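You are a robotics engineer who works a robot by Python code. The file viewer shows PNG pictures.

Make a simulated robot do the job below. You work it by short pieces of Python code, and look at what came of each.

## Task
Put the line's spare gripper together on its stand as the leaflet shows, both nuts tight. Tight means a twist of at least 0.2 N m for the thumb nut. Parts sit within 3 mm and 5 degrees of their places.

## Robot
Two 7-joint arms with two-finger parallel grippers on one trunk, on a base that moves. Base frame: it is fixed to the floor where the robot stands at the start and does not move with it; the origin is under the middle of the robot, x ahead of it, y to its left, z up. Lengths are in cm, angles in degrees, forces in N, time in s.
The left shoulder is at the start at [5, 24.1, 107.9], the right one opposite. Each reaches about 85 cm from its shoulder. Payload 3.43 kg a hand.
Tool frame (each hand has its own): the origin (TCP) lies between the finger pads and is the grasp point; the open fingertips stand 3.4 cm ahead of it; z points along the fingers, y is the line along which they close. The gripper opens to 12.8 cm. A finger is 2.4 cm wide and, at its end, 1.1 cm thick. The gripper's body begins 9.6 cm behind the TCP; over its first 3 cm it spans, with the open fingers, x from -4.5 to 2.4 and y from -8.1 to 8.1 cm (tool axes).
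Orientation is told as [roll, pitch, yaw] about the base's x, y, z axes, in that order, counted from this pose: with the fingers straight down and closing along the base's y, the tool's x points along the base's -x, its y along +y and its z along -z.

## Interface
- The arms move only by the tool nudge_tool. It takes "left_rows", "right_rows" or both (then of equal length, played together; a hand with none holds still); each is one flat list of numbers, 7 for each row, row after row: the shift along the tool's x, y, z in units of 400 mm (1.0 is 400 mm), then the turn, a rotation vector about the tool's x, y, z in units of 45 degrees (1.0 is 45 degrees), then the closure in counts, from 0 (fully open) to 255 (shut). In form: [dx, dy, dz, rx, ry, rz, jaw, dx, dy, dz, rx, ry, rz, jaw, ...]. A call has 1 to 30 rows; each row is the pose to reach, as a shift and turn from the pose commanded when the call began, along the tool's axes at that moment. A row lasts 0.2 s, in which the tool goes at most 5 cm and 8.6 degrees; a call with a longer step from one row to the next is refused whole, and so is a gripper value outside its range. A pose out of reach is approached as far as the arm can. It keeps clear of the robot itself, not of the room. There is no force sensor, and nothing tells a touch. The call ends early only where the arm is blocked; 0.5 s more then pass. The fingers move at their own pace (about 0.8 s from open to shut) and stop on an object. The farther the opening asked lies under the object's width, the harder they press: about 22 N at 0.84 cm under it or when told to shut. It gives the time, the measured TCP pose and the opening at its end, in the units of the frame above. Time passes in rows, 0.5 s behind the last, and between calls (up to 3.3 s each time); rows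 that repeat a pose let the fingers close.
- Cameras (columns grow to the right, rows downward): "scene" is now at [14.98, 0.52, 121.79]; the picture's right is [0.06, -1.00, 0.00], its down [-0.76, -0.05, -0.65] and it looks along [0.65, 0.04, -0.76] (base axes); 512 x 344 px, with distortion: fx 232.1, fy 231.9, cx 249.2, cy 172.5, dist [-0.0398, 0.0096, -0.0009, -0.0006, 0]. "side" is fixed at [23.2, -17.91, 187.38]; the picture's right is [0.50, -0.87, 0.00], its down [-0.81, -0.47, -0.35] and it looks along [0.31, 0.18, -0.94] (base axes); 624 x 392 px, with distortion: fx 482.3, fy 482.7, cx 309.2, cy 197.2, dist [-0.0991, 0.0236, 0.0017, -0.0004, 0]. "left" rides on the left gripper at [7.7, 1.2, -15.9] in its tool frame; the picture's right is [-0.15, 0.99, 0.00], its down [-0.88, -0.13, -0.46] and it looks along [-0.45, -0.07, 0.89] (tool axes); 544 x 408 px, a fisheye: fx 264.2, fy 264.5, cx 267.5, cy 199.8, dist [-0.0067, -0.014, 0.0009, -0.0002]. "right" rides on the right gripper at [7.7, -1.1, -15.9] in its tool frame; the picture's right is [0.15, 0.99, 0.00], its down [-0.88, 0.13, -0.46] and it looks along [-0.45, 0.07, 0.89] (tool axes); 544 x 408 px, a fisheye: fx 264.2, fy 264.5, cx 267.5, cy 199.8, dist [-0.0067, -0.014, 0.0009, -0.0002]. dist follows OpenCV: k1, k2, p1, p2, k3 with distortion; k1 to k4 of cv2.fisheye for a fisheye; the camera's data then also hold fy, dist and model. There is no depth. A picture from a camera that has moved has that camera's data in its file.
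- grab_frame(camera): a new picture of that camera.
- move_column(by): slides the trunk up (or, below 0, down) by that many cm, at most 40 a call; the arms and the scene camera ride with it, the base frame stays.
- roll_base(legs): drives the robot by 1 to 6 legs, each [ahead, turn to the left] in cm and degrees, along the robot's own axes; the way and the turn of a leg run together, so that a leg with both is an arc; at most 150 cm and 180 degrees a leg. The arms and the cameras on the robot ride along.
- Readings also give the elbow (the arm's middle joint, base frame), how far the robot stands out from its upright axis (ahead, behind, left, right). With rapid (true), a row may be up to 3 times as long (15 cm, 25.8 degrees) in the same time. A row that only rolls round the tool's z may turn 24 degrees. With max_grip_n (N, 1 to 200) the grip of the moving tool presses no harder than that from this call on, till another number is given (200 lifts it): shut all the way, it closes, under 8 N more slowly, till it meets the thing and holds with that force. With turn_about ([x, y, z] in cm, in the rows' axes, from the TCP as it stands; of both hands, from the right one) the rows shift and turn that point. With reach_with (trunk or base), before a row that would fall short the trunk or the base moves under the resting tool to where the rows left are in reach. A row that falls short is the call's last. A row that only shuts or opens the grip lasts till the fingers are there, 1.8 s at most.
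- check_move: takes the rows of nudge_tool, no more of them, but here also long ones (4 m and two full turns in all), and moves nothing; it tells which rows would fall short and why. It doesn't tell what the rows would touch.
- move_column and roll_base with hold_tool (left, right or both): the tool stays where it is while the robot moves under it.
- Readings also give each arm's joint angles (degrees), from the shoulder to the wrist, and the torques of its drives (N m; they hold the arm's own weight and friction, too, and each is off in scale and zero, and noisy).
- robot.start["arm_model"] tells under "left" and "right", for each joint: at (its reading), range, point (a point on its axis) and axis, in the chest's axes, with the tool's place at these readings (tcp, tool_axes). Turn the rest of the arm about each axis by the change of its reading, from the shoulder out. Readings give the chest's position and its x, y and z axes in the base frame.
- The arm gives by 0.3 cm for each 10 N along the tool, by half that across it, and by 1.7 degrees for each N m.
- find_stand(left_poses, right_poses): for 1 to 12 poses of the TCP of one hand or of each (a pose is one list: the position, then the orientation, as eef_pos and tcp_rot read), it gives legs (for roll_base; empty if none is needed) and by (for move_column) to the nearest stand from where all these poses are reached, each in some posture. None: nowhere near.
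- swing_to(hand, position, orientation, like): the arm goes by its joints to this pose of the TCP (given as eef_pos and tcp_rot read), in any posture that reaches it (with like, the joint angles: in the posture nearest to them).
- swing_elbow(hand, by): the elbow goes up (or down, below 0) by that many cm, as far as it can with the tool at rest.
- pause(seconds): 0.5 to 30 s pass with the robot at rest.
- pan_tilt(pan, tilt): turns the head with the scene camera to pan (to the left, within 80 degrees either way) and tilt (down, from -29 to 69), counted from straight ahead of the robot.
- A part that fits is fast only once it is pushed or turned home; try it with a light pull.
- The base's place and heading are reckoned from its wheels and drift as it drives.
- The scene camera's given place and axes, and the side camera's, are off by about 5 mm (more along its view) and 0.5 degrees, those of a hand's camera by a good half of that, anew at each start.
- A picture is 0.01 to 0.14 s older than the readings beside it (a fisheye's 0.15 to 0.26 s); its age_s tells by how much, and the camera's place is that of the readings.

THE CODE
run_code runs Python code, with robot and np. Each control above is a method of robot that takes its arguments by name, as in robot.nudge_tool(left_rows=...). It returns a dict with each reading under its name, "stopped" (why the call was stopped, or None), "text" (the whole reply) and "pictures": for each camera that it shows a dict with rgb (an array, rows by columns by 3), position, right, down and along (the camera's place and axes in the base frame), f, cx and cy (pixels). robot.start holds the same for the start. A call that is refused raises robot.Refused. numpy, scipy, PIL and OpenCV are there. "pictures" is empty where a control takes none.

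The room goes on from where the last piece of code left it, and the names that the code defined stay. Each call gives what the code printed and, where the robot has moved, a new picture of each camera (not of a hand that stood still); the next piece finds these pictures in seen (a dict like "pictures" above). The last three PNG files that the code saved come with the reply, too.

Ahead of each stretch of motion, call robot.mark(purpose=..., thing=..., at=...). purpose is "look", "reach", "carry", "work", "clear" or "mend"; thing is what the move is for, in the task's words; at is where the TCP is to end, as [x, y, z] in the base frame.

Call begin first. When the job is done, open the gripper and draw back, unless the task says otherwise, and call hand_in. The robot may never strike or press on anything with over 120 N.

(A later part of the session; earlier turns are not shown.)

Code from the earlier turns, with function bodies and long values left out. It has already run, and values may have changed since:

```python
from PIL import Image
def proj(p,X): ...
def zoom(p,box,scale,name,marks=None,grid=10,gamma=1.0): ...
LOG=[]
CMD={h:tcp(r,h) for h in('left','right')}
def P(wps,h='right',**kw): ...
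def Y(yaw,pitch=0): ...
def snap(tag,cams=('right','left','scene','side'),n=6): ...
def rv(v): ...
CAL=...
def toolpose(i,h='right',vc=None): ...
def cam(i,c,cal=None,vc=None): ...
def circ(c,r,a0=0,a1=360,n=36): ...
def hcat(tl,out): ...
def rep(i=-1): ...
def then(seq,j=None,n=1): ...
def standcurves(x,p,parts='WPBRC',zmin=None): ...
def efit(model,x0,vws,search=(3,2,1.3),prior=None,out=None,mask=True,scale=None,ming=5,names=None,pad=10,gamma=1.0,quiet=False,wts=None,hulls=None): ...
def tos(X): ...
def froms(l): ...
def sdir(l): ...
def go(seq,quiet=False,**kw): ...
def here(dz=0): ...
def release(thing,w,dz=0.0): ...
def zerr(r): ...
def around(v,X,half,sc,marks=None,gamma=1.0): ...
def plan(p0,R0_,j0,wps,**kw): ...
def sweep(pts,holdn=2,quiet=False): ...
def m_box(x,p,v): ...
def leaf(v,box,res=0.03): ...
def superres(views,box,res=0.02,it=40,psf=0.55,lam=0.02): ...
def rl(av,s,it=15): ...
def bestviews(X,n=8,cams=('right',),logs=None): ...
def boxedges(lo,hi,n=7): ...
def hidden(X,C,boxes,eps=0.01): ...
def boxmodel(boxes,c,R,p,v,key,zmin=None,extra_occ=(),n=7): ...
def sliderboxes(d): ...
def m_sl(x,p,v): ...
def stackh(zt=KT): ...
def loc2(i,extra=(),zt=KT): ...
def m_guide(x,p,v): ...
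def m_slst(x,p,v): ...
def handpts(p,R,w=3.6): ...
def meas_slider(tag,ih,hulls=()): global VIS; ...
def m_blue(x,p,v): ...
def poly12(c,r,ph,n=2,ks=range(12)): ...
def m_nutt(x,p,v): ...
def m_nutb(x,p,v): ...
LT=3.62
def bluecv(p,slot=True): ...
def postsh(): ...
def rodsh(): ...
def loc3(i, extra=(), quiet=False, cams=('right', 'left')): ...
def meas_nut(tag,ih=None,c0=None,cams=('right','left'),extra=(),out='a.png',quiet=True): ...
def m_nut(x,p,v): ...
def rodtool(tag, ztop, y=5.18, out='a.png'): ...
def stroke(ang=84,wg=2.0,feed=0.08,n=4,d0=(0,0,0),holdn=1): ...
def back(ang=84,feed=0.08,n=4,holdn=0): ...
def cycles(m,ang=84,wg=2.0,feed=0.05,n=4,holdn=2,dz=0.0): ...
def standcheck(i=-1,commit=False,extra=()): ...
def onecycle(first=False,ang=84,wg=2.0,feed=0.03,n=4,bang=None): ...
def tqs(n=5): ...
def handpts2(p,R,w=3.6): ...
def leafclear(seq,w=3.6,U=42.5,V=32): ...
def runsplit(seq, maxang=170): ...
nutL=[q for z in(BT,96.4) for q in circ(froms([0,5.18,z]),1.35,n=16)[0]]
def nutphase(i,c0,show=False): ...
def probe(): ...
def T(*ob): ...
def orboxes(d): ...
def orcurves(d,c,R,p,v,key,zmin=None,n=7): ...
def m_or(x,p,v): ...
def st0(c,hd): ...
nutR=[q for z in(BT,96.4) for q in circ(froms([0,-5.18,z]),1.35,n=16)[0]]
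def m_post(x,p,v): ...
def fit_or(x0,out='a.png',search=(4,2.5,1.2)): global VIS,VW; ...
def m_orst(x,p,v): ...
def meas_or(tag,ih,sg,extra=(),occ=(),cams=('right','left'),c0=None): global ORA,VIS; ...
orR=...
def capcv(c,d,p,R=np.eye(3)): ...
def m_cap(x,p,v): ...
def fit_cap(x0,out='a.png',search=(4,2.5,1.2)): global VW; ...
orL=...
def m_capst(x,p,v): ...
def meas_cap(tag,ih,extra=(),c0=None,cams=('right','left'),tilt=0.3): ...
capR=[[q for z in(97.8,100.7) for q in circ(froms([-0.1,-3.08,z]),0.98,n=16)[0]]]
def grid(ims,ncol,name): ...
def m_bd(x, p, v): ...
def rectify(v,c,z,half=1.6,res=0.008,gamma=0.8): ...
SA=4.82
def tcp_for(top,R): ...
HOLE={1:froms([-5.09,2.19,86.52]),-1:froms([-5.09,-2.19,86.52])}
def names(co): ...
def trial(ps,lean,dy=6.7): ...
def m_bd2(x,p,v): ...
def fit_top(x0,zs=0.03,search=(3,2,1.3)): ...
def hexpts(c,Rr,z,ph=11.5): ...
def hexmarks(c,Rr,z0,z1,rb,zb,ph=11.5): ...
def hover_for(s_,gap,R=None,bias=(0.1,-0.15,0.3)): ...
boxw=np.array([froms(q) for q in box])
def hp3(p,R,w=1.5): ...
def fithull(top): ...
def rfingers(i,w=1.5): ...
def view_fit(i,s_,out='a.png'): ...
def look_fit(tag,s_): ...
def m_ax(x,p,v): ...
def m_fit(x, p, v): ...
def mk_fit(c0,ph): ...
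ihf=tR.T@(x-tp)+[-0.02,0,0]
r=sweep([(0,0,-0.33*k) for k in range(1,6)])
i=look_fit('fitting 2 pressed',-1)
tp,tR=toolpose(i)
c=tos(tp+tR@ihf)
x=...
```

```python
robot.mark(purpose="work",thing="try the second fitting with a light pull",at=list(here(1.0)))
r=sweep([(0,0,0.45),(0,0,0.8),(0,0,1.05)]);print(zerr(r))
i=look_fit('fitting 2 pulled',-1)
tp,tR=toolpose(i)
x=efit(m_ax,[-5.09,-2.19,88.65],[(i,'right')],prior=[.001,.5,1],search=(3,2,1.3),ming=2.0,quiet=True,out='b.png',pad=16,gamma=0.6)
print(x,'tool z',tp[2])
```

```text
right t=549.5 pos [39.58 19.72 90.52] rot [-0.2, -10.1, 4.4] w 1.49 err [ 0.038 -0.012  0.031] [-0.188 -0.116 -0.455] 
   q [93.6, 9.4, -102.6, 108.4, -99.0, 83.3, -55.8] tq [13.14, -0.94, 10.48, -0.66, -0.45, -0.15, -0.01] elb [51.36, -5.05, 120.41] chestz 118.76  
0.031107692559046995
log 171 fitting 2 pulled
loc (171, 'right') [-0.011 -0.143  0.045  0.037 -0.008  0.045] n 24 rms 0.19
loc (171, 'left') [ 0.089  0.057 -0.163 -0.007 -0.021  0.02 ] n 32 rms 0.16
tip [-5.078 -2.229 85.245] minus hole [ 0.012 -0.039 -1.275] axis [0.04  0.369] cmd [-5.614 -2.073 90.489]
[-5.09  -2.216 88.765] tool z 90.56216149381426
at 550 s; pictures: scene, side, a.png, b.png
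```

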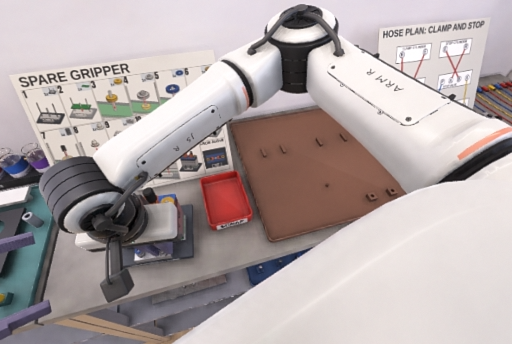

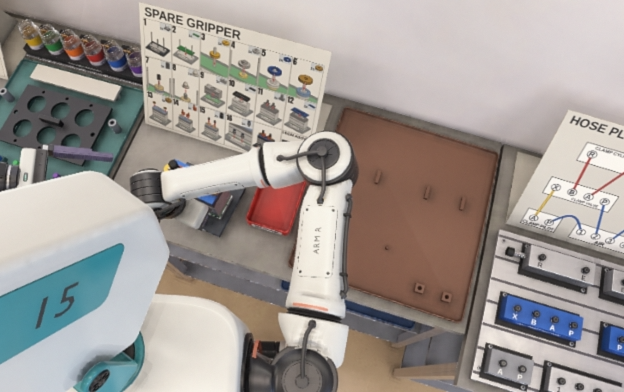

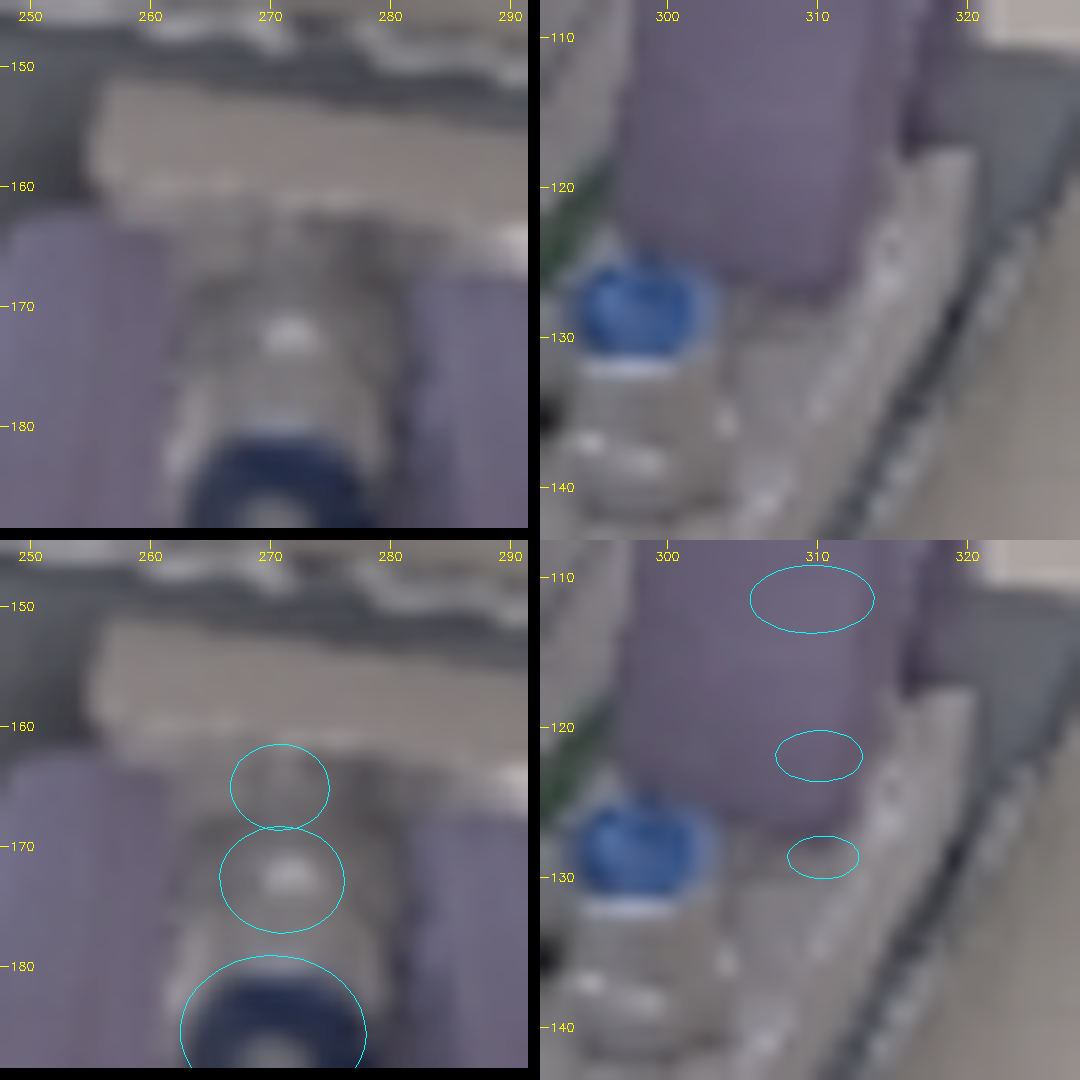

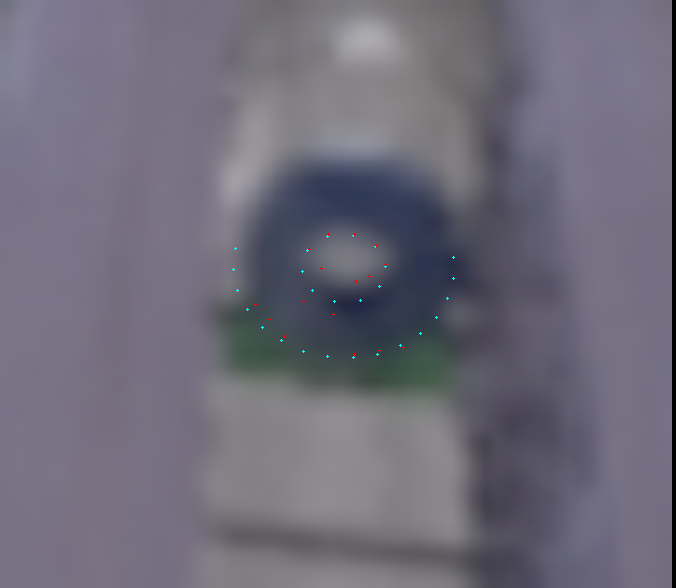

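```python
release("second fitting",2.8,dz=-0.3)
tg=here(12)+[-2.0,-4.0,0]
robot.mark(purpose="clear",thing="finished gripper",at=list(tg))
s=P([(here(4.8)+[-0.4,0,0],),(tg,None,0)],blend=1.8)
print([round(float(np.min(np.linalg.norm(hp3(q[0],q[1],12.8*(1-q[2]/255))[:,None]-boxw[None],axis=2))),1) for q in s],[int(q[2]) for q in s],[round(q[0][2],1) for q in s])
r=go(then(s,n=2))
snap('fittings done');i=len(LOG)-1
XH=fithull(HOLE[1]+[0,0,2.2])+fithull(HOLE[-1]+[0,0,2.2])
allh=XH+[nutL,nutR]+orL+orR+capR+[[q for z in(97.7,100.8) for q in circ(froms([0.1,3.15,z]),1.0,n=16)[0]]]
standcheck(i,extra=allh)
loc3(i,allh)
for s_ in(1,-1):
    x1=efit(mk_fit(HOLE[s_],SA),[*(HOLE[s_]+[0,0,2.12]),2.08,0.8,SA],[(i,'left'),(i,'right')],prior=[.05,.05,.3,.02,.01,2],out='ab'[s_<0]+'.png',search=(2,1.5,1.2),ming=1.5,pad=12,gamma=0.7,quiet=True)
    print(s_,tos(x1[:3]),'hex bottom over block %.3f'%(x1[2]-x1[3]-86.523),x1[3:])
```

```text
[1.0, 1.2, 1.7, 2.5, 3.5, 4.3] [199, 199, 199, 0, 0, 0] [np.float64(91.3), np.float64(93.6), np.float64(96.5), np.float64(99.2), np.float64(101.2), np.float64(102.2)]
right t=553.0 pos [ 37.25  15.8  102.58] rot [-0.2, -10.4, 4.6] w 12.78 err [-0.292  0.068  0.391] [-0.163 -0.415 -0.255] 
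   q [105.0, 14.7, -89.3, 118.3, -83.3, 93.5, -52.9] tq [8.82, 0.1, 5.94, -1.64, -0.1, 0.16, 0.01] elb [51.35, -8.23, 126.6] chestz 118.87  
log 172 fittings done
stand [44.944 22.269  5.137] change [-0.018 -0.001  0.314]
loc (172, 'right') [ 0.019 -0.048 -0.004 -0.003 -0.008  0.015] n 55 rms 0.20
loc (172, 'left') [ 0.086  0.05  -0.137  0.004 -0.023  0.012] n 43 rms 0.14
1 [-5.065  2.237 88.686] hex bottom over block 0.082 [2.081 0.811 4.502]
-1 [-5.064 -2.137 88.818] hex bottom over block 0.221 [2.074 0.803 4.458]
at 553 s; pictures: scene, right, side, a.png, b.png
```

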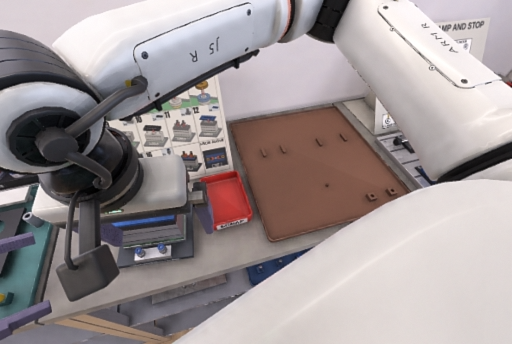

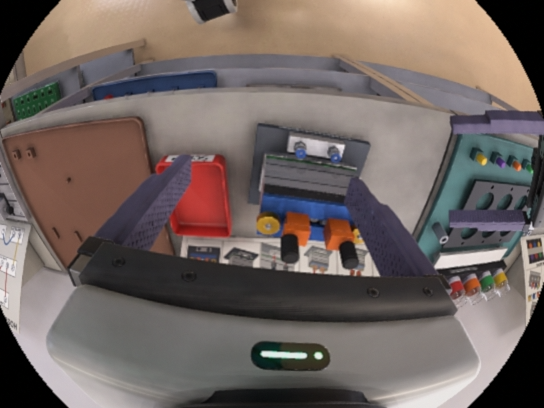

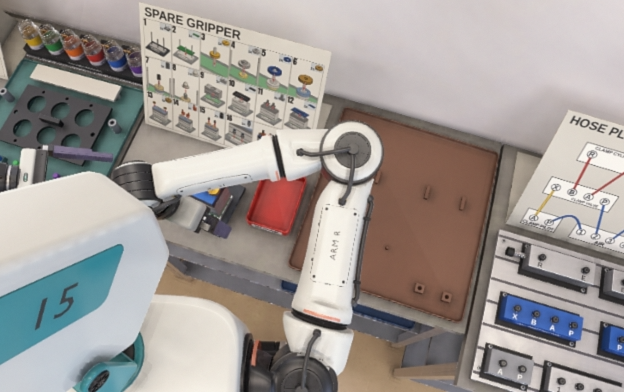

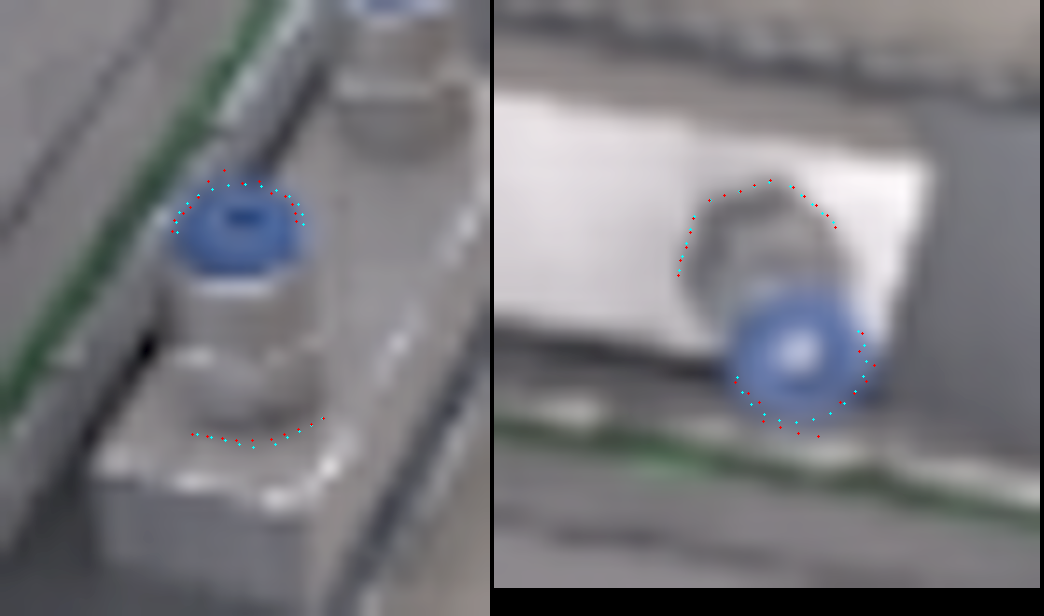

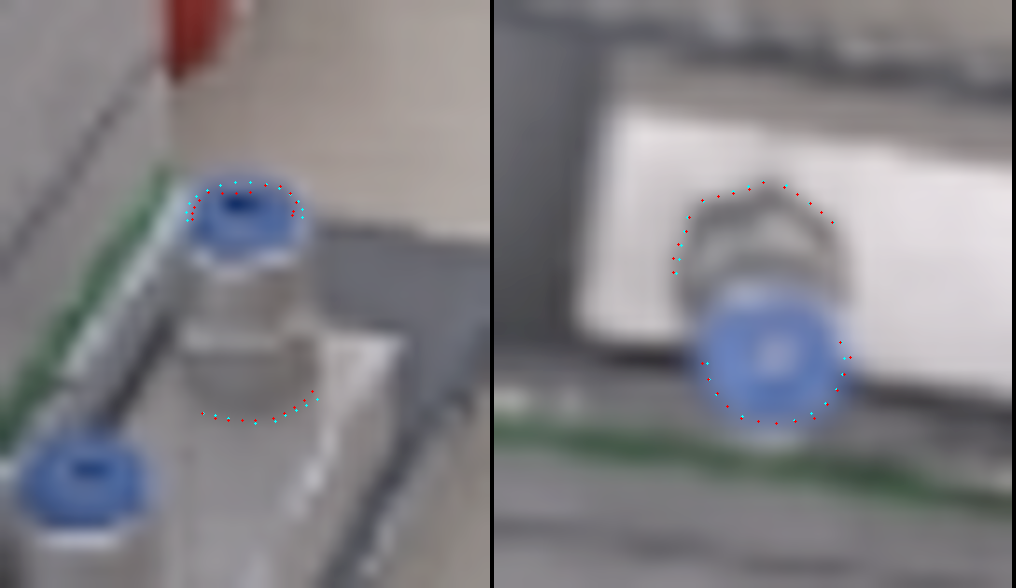

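```python
snap('fittings, sharper',n=12);i=len(LOG)-1
standcheck(i,extra=allh)
def m_block(x,p,v):
    s=CAL['stand'].copy();s[:3]=x[:3];return standcurves(s,p,'PB')
loc3(i,allh)
ims=[]
for c,h,sc in(('left',14,22),('right',14,22)):
    for s_ in(1,-1):
        c1=HOLE[s_]+[0,0,2.11]
        ims.append(around((i,c),c1-[0,0,1.05],h,sc,gamma=0.8,marks=[circ(c1,0.58,0,359.9)[0],hexpts(c1,0.8,86.523,SA),hexpts(c1,0.8,c1[2]-1.27,SA)]))
grid(ims,2,'a.png')
# blue centroids
for c in('left','right','scene'):
    p=cam(i,c);im=p['rgb'].astype(float);b=np.clip(im[...,2]-(im[...,0]+im[...,1])/2-12,0,45)
    for s_ in(1,-1):
        uv=proj(p,HOLE[s_]+[0,0,2.05]);u0,v0=np.round(uv).astype(int);n=9 if c!='scene' else 6
        w=b[v0-n:v0+n+1,u0-n:u0+n+1];vv,uu=np.mgrid[v0-n:v0+n+1,u0-n:u0+n+1]
        ce=np.array([(w*uu).sum(),(w*vv).sum()])/w.sum();d=proj(p,HOLE[s_]+[0,0,3.05])-uv
        print(c,s_,ce-uv,'px; per cm up',d,'=> dz %.3f'%((ce-uv)@d/(d@d)))
```

```text
log 173 fittings, sharper
stand [44.946 22.271  5.143] change [-0.016  0.001  0.32 ]
loc (173, 'right') [ 0.018 -0.05  -0.003 -0.002 -0.008  0.013] n 55 rms 0.20
loc (173, 'left') [ 0.086  0.052 -0.135  0.006 -0.023  0.008] n 43 rms 0.18
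left 1 [-0.393 -0.001] px; per cm up [-0.487 -6.254] => dz 0.005
left -1 [-0.594 -0.845] px; per cm up [-0.283 -5.969] => dz 0.146
right 1 [ 0.485 -0.131] px; per cm up [1.546 3.988] => dz 0.013
right -1 [0.314 0.983] px; per cm up [0.648 3.906] => dz 0.258
scene 1 [-0.149  0.09 ] px; per cm up [-1.933 -1.967] => dz 0.015
scene -1 [-0.368 -0.523] px; per cm up [-1.529 -2.007] => dz 0.253
at 553 s; pictures: a.png
```

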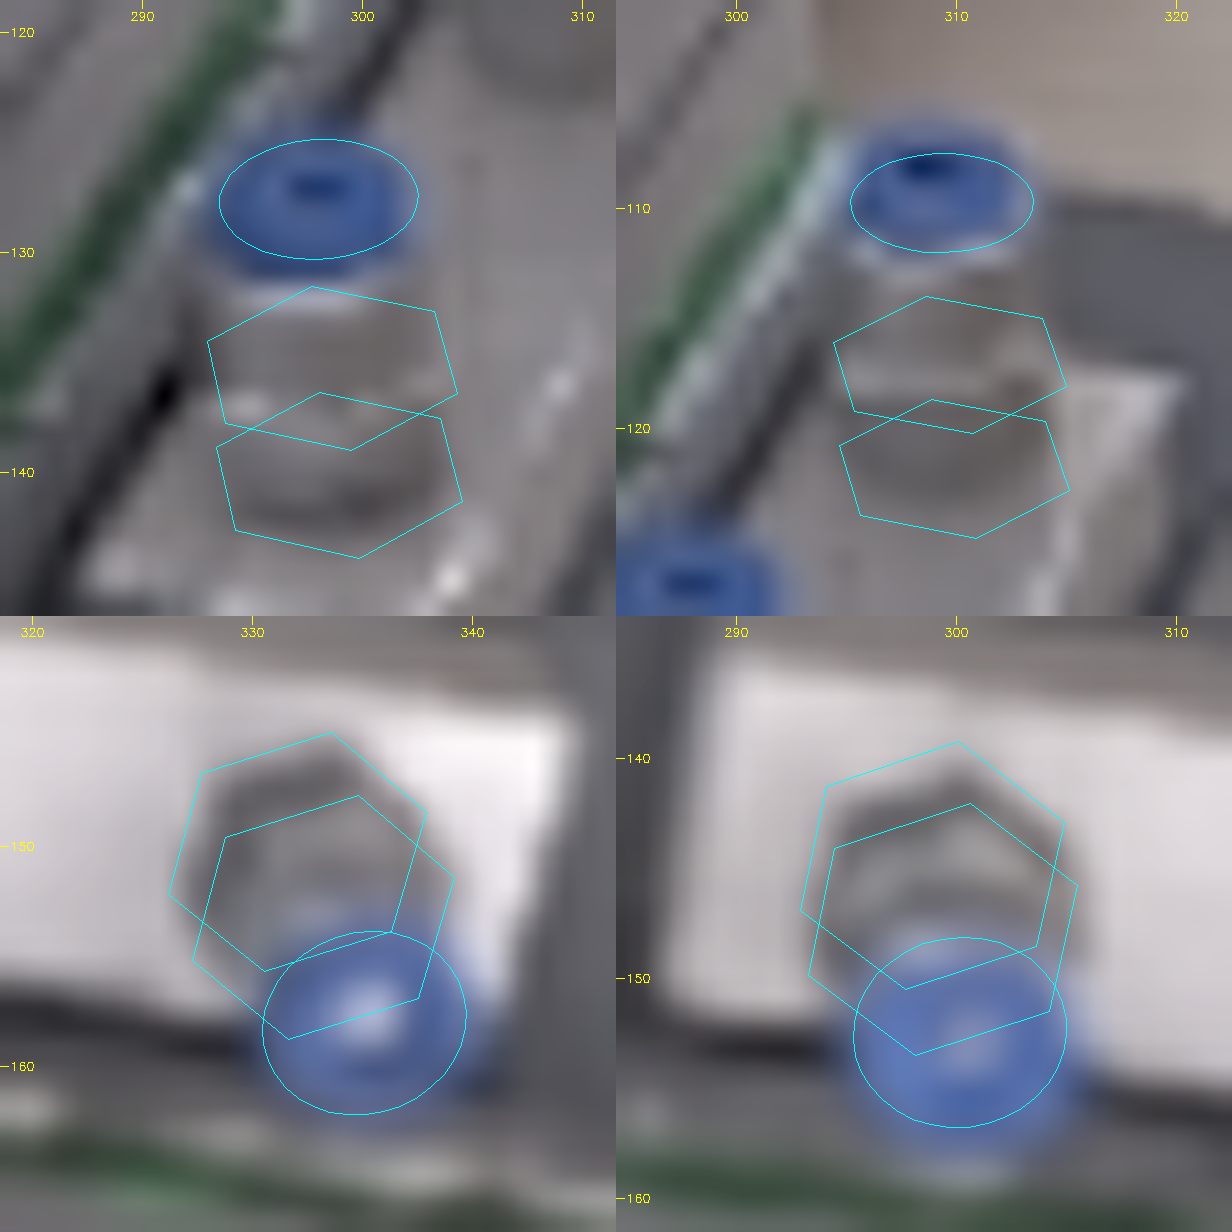

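```python
Rv_=Y(SA,-2)
def press_pose(s_,ztop): return HOLE[s_]*[1,1,0]+[0,0,ztop]-Rv_@np.array([0,0,LT])-sdir([0.1,-0.15,0.28])
pp=press_pose(-1,88.82)
robot.mark(purpose="mend",thing="press the second fitting fully home",at=list(pp-[0,0,0.2]))
pc,Rc=CMD['right']
s=[(pc+(pp+[-1.0,-0.8,7.5]-pc)*f_,Rc,255) for f_ in(0.15,0.45)]
s+=plan(*s[-1],[(pp+[-0.8,-0.5,6.0],Rv_),(pp+[0,0,2.5],),(pp+[0,0,0.6],)],v=2.0,acc=0.9,blend=1.5)
s+=plan(*s[-1],[(pp+[0,0,-0.12],)],n=3)
ws=[12.8,10,7,4,1]+[0]*40
print([round(float(np.min(np.linalg.norm(hp3(q[0],q[1],w_)[:,None]-boxw[None],axis=2))),1) for q,w_ in zip(s,ws)],[round(float(q[0][2]),1) for q in s])
r=go(then(s,n=2));print(zerr(r))
snap('tips on fitting 2');i=len(LOG)-1
def tops(i,cs=('left','right','scene')):
    for c in cs:
        p=cam(i,c);im=p['rgb'].astype(float);b=np.clip(im[...,2]-(im[...,0]+im[...,1])/2-12,0,45)
        for s_ in(1,-1):
            uv=proj(p,HOLE[s_]+[0,0,2.05]);u0,v0=np.round(uv).astype(int);n=9 if c!='scene' else 6
            w=b[v0-n:v0+n+1,u0-n:u0+n+1];vv,uu=np.mgrid[v0-n:v0+n+1,u0-n:u0+n+1]
            ce=np.array([(w*uu).sum(),(w*vv).sum()])/w.sum();d=proj(p,HOLE[s_]+[0,0,3.05])-uv
            print(c,s_,ce-uv,'=> dz %.3f'%((ce-uv)@d/(d@d)))
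hcat([around((i,c),HOLE[-1]+[0,0,1.6],h,sc,gamma=0.7) for c,h,sc in(('left',20,16),('right',26,12))],'a.png');rep()
```

```text
[3.9, 3.1, 2.6, 2.1, 1.8, 1.3, 1.1, 1.1, 1.1, 1.2, 1.1] [101.8, 101.0, 100.4, 99.0, 97.3, 95.4, 93.6, 92.8, 92.6, 92.2, 92.0]
right t=555.6 pos [39.94 19.67 92.56] rot [0.0, -2.4, 4.5] w 0.03 err [ 0.104 -0.12   0.522] [ 0.032 -0.399 -0.32 ] 
   q [92.6, 13.3, -97.7, 105.3, -91.6, 83.4, -64.0] tq [9.3, -0.69, 5.2, -0.57, -0.11, -0.24, 0.01] elb [52.25, -7.07, 120.05] chestz 118.86  
0.5222052061908897
log 174 tips on fitting 2
tool [39.901 19.714 92.533] [ 0.007 -2.417  4.5  ] minus cmd [ 0.065 -0.077  0.496] [ 0.041 -0.415 -0.319]
at 556 s; pictures: scene, right, side, a.png
```

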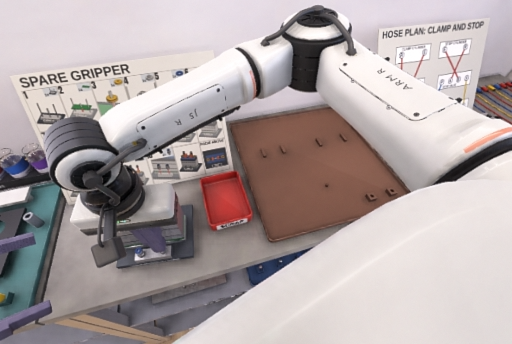

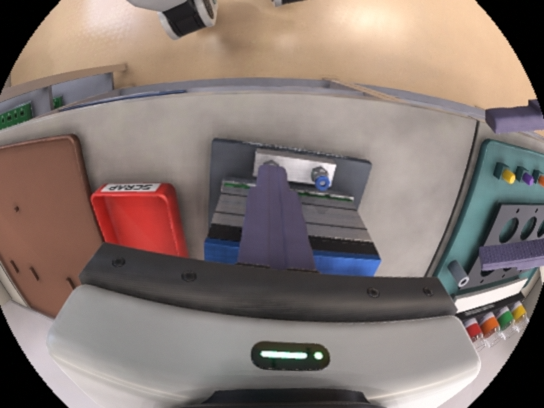

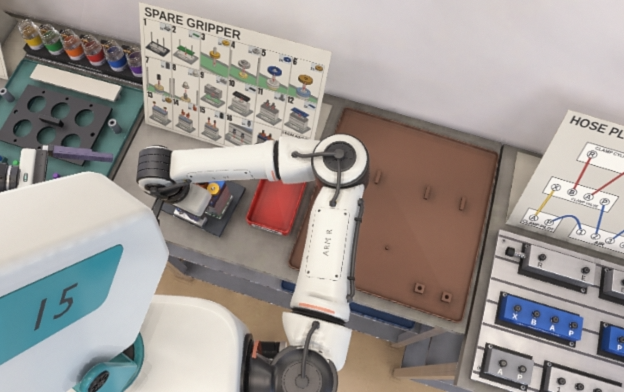

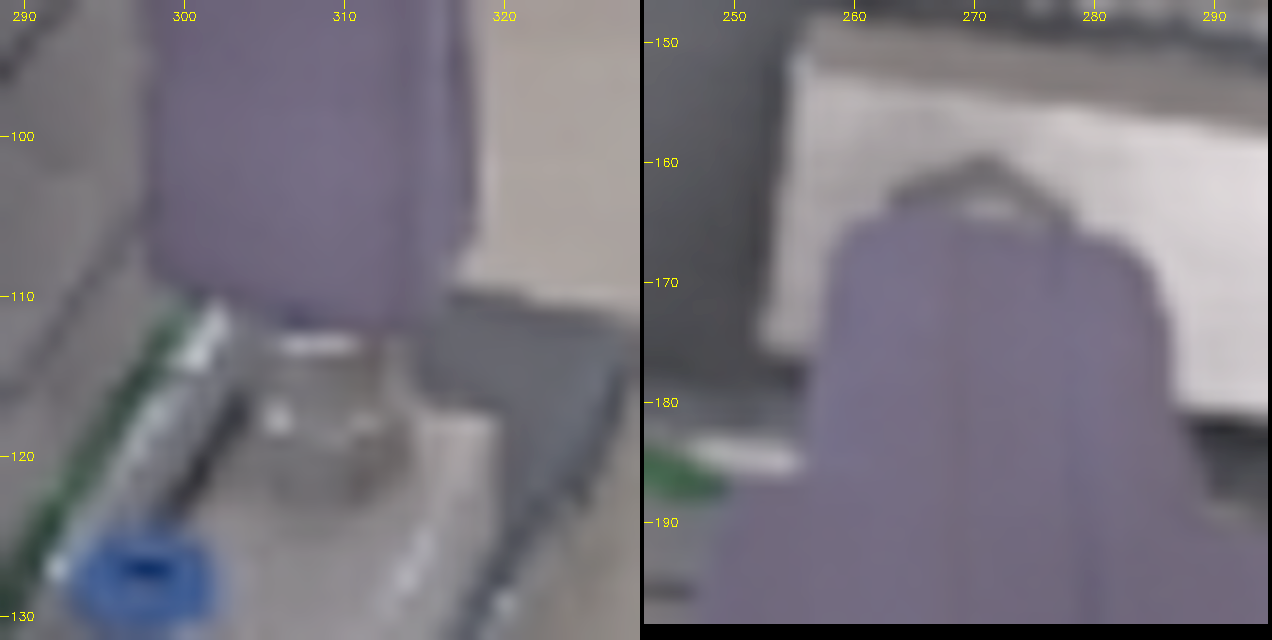

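```python
r=sweep([(0,0,-0.3),(0,0,-0.6),(0,0,-0.9),(0,0,-1.15)]);print(zerr(r))
snap('fitting 2 pressed by tips');i=len(LOG)-1;rep()
hcat([zoom(cam(j,'left'),(292,104,322,134),20,None,gamma=0.7) for j in(i-1,i)],'a.png')
hcat([zoom(cam(j,'right'),(250,145,295,185),14,None,gamma=0.7) for j in(i-1,i)],'b.png')
```

```text
right t=556.9 pos [39.83 19.67 92.37] rot [0.1, -2.7, 4.5] w 0.03 err [-0.006 -0.12   1.482] [ 0.156 -0.69  -0.316] 
   q [92.2, 13.1, -98.0, 105.3, -92.2, 83.3, -63.7] tq [3.11, -2.14, -1.26, -0.62, -0.12, -1.64, 0.01] elb [52.08, -6.73, 119.72] chestz 119.0  
1.4822052061908977
log 175 fitting 2 pressed by tips
tool [39.802 19.728 92.337] [ 0.115 -2.66   4.524] minus cmd [-0.033 -0.062  1.45 ] [ 0.168 -0.648 -0.291]
at 557 s; pictures: scene, side, a.png, b.png
```

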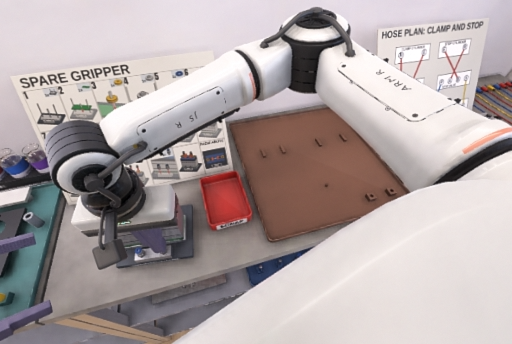

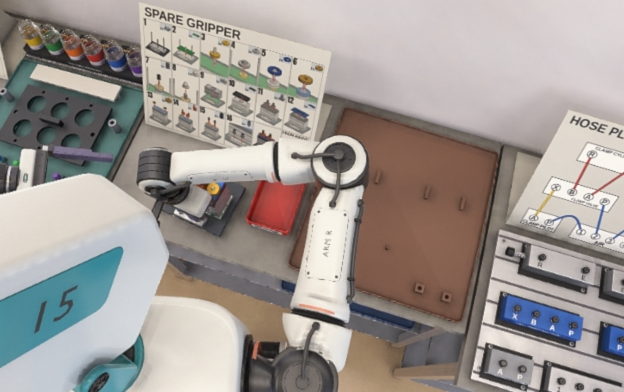

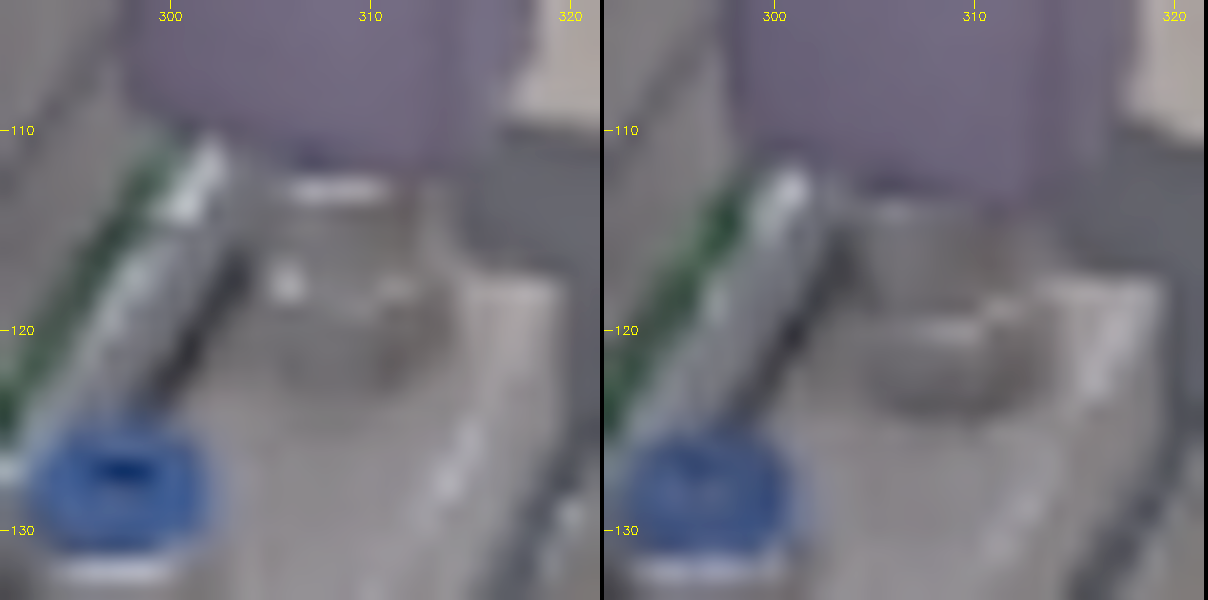

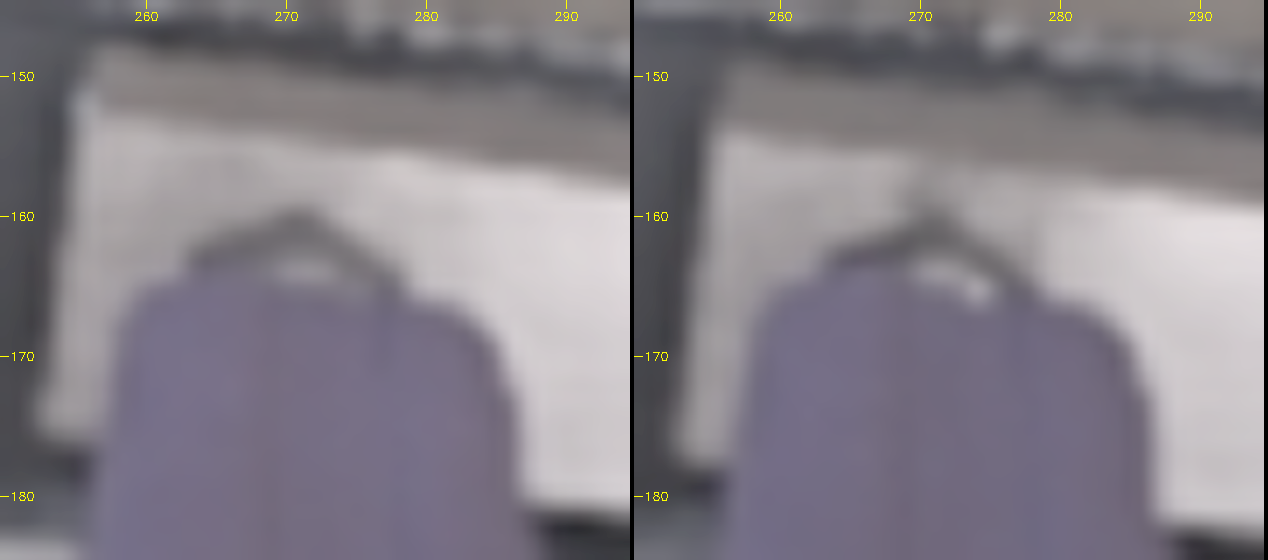

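```python
robot.mark(purpose="clear",thing="second fitting",at=list(here(5.0)))
r=go(then(P([(here(5.0),)],v=2.0,acc=0.9),n=2))
snap('both pressed',n=10);i=len(LOG)-1
loc3(i,allh+rfingers(i,0.1));tops(i)
for s_ in(1,-1):
    x1=efit(mk_fit(HOLE[s_],SA),[*(HOLE[s_]+[0,0,2.12]),2.08,0.8,SA],[(i,'left')],prior=[.02,.02,.3,.02,.01,2],search=(2,1.5,1.2),ming=1.5,pad=12,gamma=0.7,quiet=True)
    print(s_,tos(x1[:3]),'hex bottom over block %.3f'%(x1[2]-x1[3]-86.523),x1[3:])
ims=[]
for c,h,sc in(('left',14,22),('right',16,19)):
    for s_ in(1,-1):
        c1=HOLE[s_]+[0,0,2.11]
        ims.append(around((i,c),c1-[0,0,1.05],h,sc,gamma=0.8,marks=[circ(c1,0.58,0,359.9)[0],hexpts(c1,0.8,86.523,SA)]))
grid(ims,2,'a.png')
```

```text
right t=558.2 pos [39.84 19.7  96.09] rot [0.2, -2.3, 4.4] w 0.03 err [ 0.004 -0.09   0.202] [ 0.223 -0.283 -0.412] 
   q [95.7, 13.7, -94.3, 105.8, -87.6, 86.6, -64.3] tq [10.72, -0.25, 7.03, -0.67, 0.03, 0.16, 0.05] elb [52.05, -7.22, 121.67] chestz 118.94  
log 176 both pressed
loc (176, 'right') [-0.046 -0.085  0.064  0.021 -0.037  0.04 ] n 38 rms 0.19
loc (176, 'left') [ 0.121 -0.016 -0.187 -0.01  -0.049  0.032] n 32 rms 0.24
left 1 [-0.447  0.174] => dz -0.022
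left -1 [-0.113  0.607] => dz -0.100
right 1 [-0.031 -0.269] => dz -0.058
right -1 [ 0.409 -0.552] => dz -0.138
scene 1 [-0.087  0.167] => dz -0.021
scene -1 [-0.199 -0.214] => dz 0.116
1 [-4.997  2.185 88.631] hex bottom over block 0.030 [2.078 0.8   4.847]
-1 [-5.01  -2.192 88.608] hex bottom over block -0.013 [2.098 0.802 4.992]
at 558 s; pictures: scene, right, side, a.png
```

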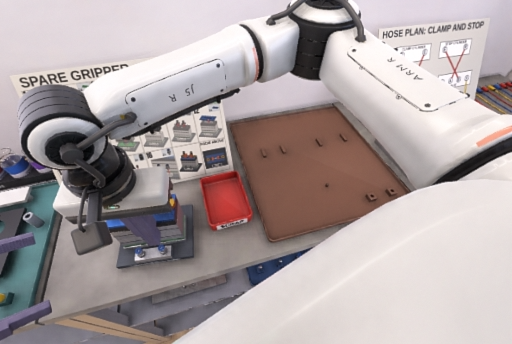

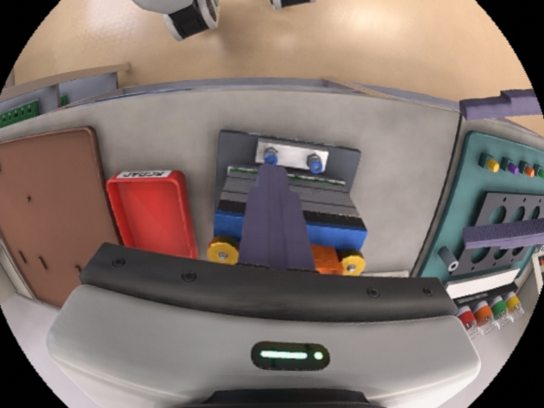

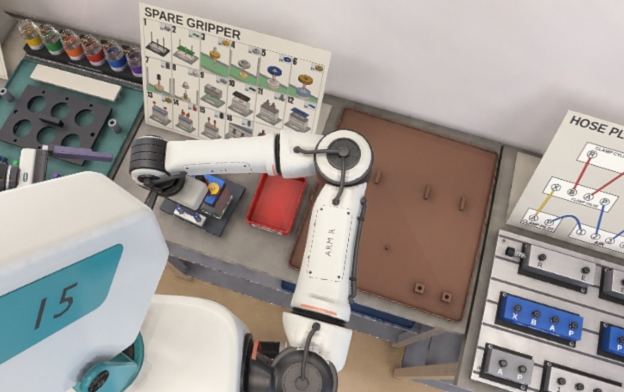

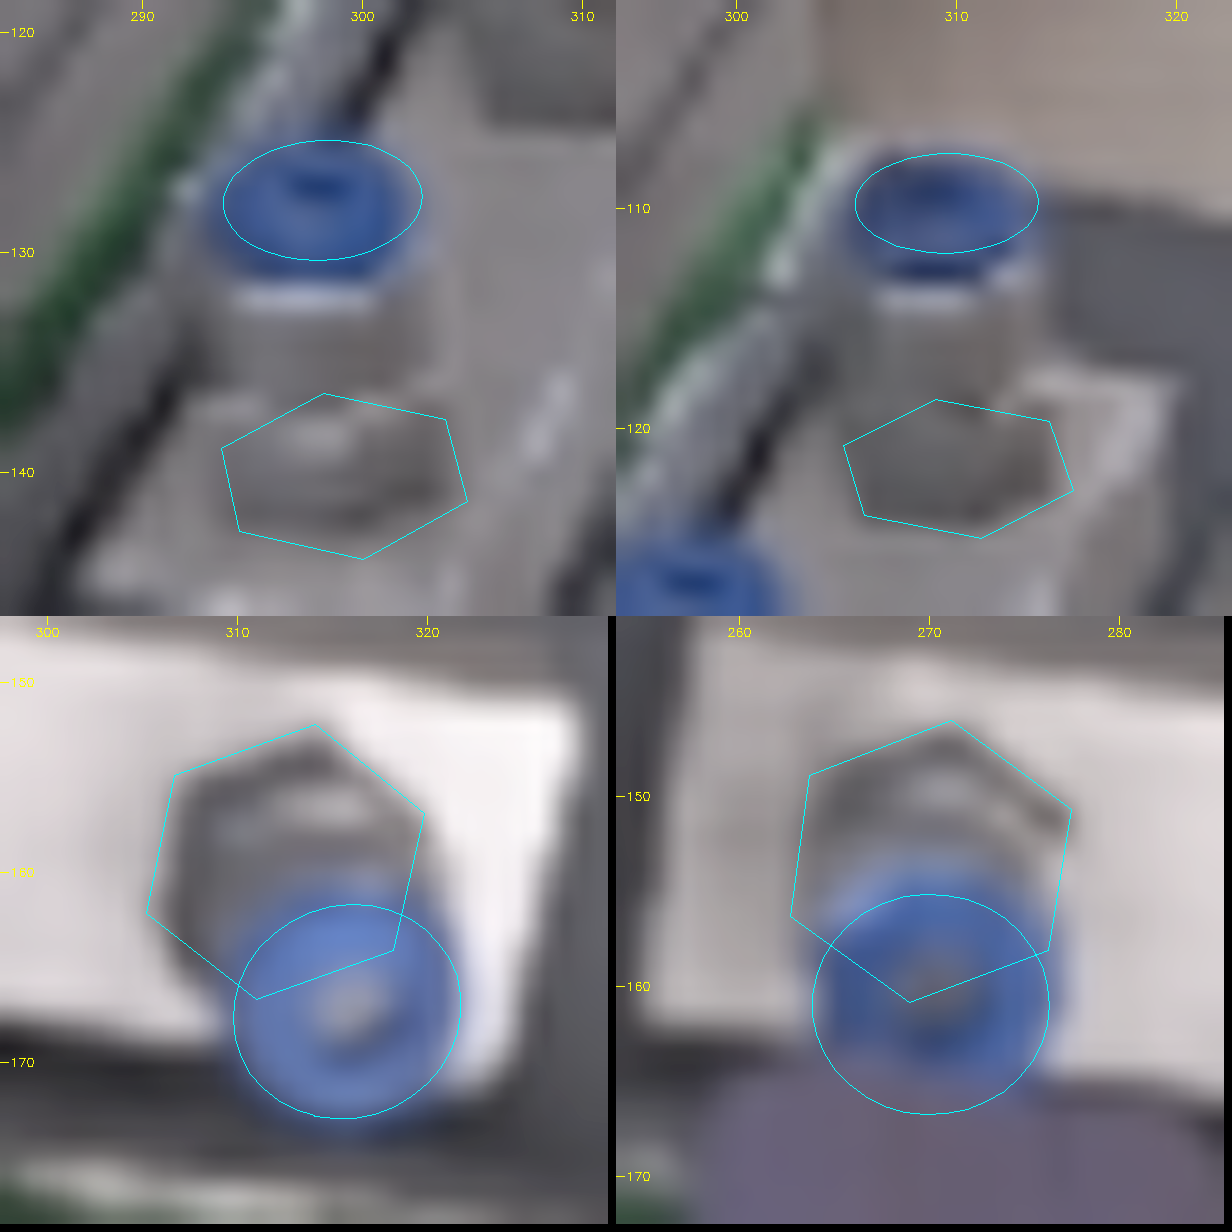

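```python
pp=press_pose(1,88.68)+sdir([0.03,0,0])
robot.mark(purpose="work",thing="press the first fitting fully home",at=list(pp))
s=P([(pp+[0,0,2.2],),(pp+[0,0,0.6],)],v=2.0,acc=0.9,blend=1.2)
s+=plan(*s[-1],[(pp+[0,0,-0.08],)],n=3)
print([round(float(np.min(np.linalg.norm(hp3(q[0],q[1],0)[:,None]-boxw[None],axis=2))),1) for q in s],[tos(q[0]).round(1).tolist() for q in s])
r=go(then(s,n=2));print(zerr(r))
snap('tips on fitting 1');rep()
r=sweep([(0,0,-0.3),(0,0,-0.6),(0,0,-0.85),(0,0,-1.08)]);print(zerr(r))
snap('fitting 1 pressed by tips');i=len(LOG)-1;rep()
hcat([zoom(cam(j,'left'),(282,122,312,152),20,None,gamma=0.7) for j in(i-1,i)],'a.png')
```

```text
[1.1, 1.1, 1.1, 1.1, 1.1, 1.1, 1.1, 1.0] [[-5.3, -1.3, 95.6], [-5.3, 0.1, 95.1], [-5.3, 1.6, 94.4], [-5.3, 2.3, 93.4], [-5.3, 2.3, 92.6], [-5.3, 2.3, 92.4], [-5.3, 2.3, 92.1], [-5.3, 2.3, 91.9]]
right t=560.3 pos [39.43 23.95 92.32] rot [0.2, -2.3, 4.5] w 0.03 err [-0.067 -0.207  0.382] [ 0.224 -0.283 -0.312] 
   q [91.7, 6.0, -97.2, 95.7, -91.2, 83.7, -66.3] tq [9.54, -0.52, 5.34, -0.47, -0.02, -0.04, 0.02] elb [50.98, -3.34, 119.81] chestz 118.95  
0.38220520619086074
log 177 tips on fitting 1
tool [39.492 23.997 92.245] [ 0.083 -2.354  4.481] minus cmd [-0.006 -0.16   0.307] [ 0.111 -0.347 -0.336]
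right t=561.6 pos [39.4  23.96 92.3 ] rot [0.3, -2.3, 4.5] w 0.03 err [-0.097 -0.197  1.442] [ 0.323 -0.275 -0.309] 
   q [91.5, 5.9, -97.2, 95.5, -91.3, 83.6, -66.5] tq [4.75, -0.88, -0.43, -1.11, -0.43, -0.76, -0.02] elb [50.71, -3.27, 119.58] chestz 119.01  
1.442205206190863
log 178 fitting 1 pressed by tips
tool [39.427 23.99  92.212] [ 0.224 -2.301  4.536] minus cmd [-0.07  -0.167  1.354] [ 0.248 -0.281 -0.275]
at 562 s; pictures: scene, right, side, a.png
```

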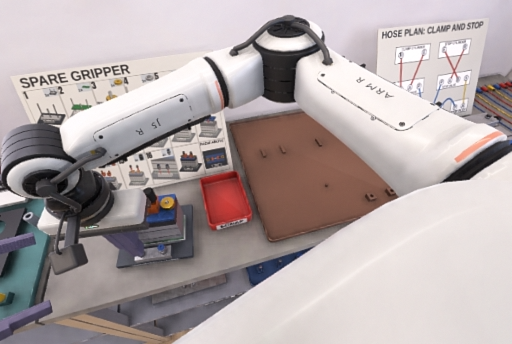

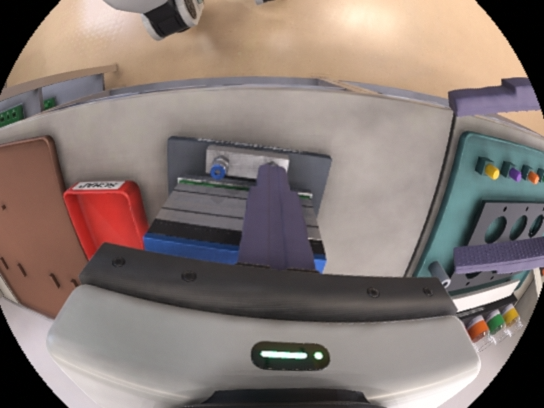

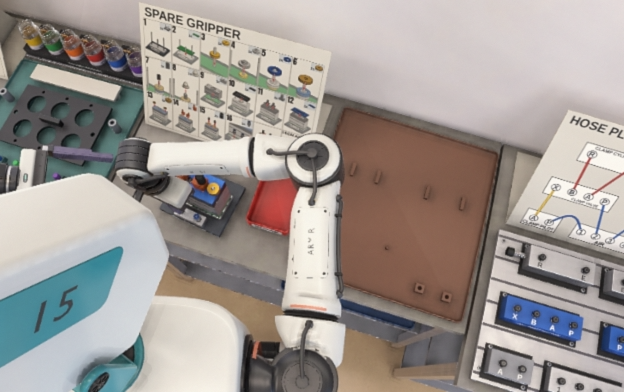

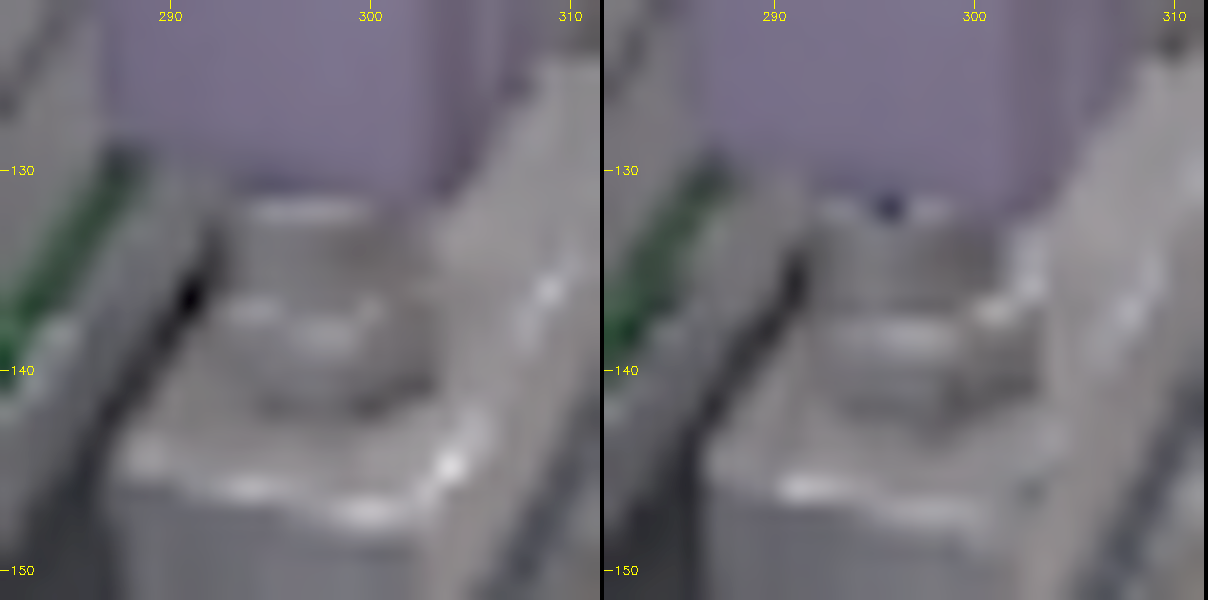

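```python
tg=np.array([44.,3.,108.])
robot.mark(purpose="clear",thing="finished gripper",at=list(tg))
s=P([(here(4.0),),(here(11)+[-1.8,-1.0,0],),([38,14,107],None,0),(tg,)],blend=2.0)
print([round(float(np.min(np.linalg.norm(hp3(q[0],q[1],12.8*(1-q[2]/255))[:,None]-boxw[None],axis=2))),1) for q in s],[int(q[2]) for q in s])
r=go(then(s,n=2))
snap('final',n=10);i=len(LOG)-1
standcheck(i,extra=allh);loc3(i,allh);tops(i)
hcat([around((i,'left'),froms([-2,0,92]),75,5,gamma=0.8),around((i,'right'),froms([-2,0,92]),75,5,gamma=0.8)],'a.png')
Image.fromarray(around((i,'scene'),froms([-2,0,92]),55,8,gamma=0.9)).save('b.png')
```

```text
[1.1, 1.2, 1.9, 3.0, 4.7, 4.9, 5.4, 5.1, 4.4, 5.6, 7.3, 8.3] [255, 255, 255, 255, 255, 0, 0, 0, 0, 0, 0, 0]
right t=565.1 pos [ 43.92   2.72 108.41] rot [0.3, -2.3, 4.5] w 12.78 err [-0.08 -0.28  0.41] [ 0.323 -0.275 -0.309] 
   q [105.3, 46.4, -78.7, 126.7, -70.1, 101.7, -73.1] tq [8.41, -1.42, 5.38, -2.02, -0.01, 0.1, 0.02] elb [51.95, -25.08, 125.46] chestz 119.11  
log 179 final
stand [44.95  22.27   4.881] change [-0.012  0.     0.057]
loc (179, 'right') [-0.061 -0.116 -0.048  0.018 -0.003  0.024] n 32 rms 0.18
loc (179, 'left') [ 0.021 -0.043 -0.065 -0.021 -0.006  0.017] n 42 rms 0.20
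left 1 [-0.513 -0.05 ] => dz 0.014
left -1 [-0.399  0.326] => dz -0.051
right 1 [ 0.083 -0.012] => dz 0.017
right -1 [-0.415 -0.085] => dz -0.116
scene 1 [-0.103  0.005] => dz 0.025
scene -1 [0.    0.079] => dz -0.025
at 565 s; pictures: scene, right, side, a.png, b.png
```

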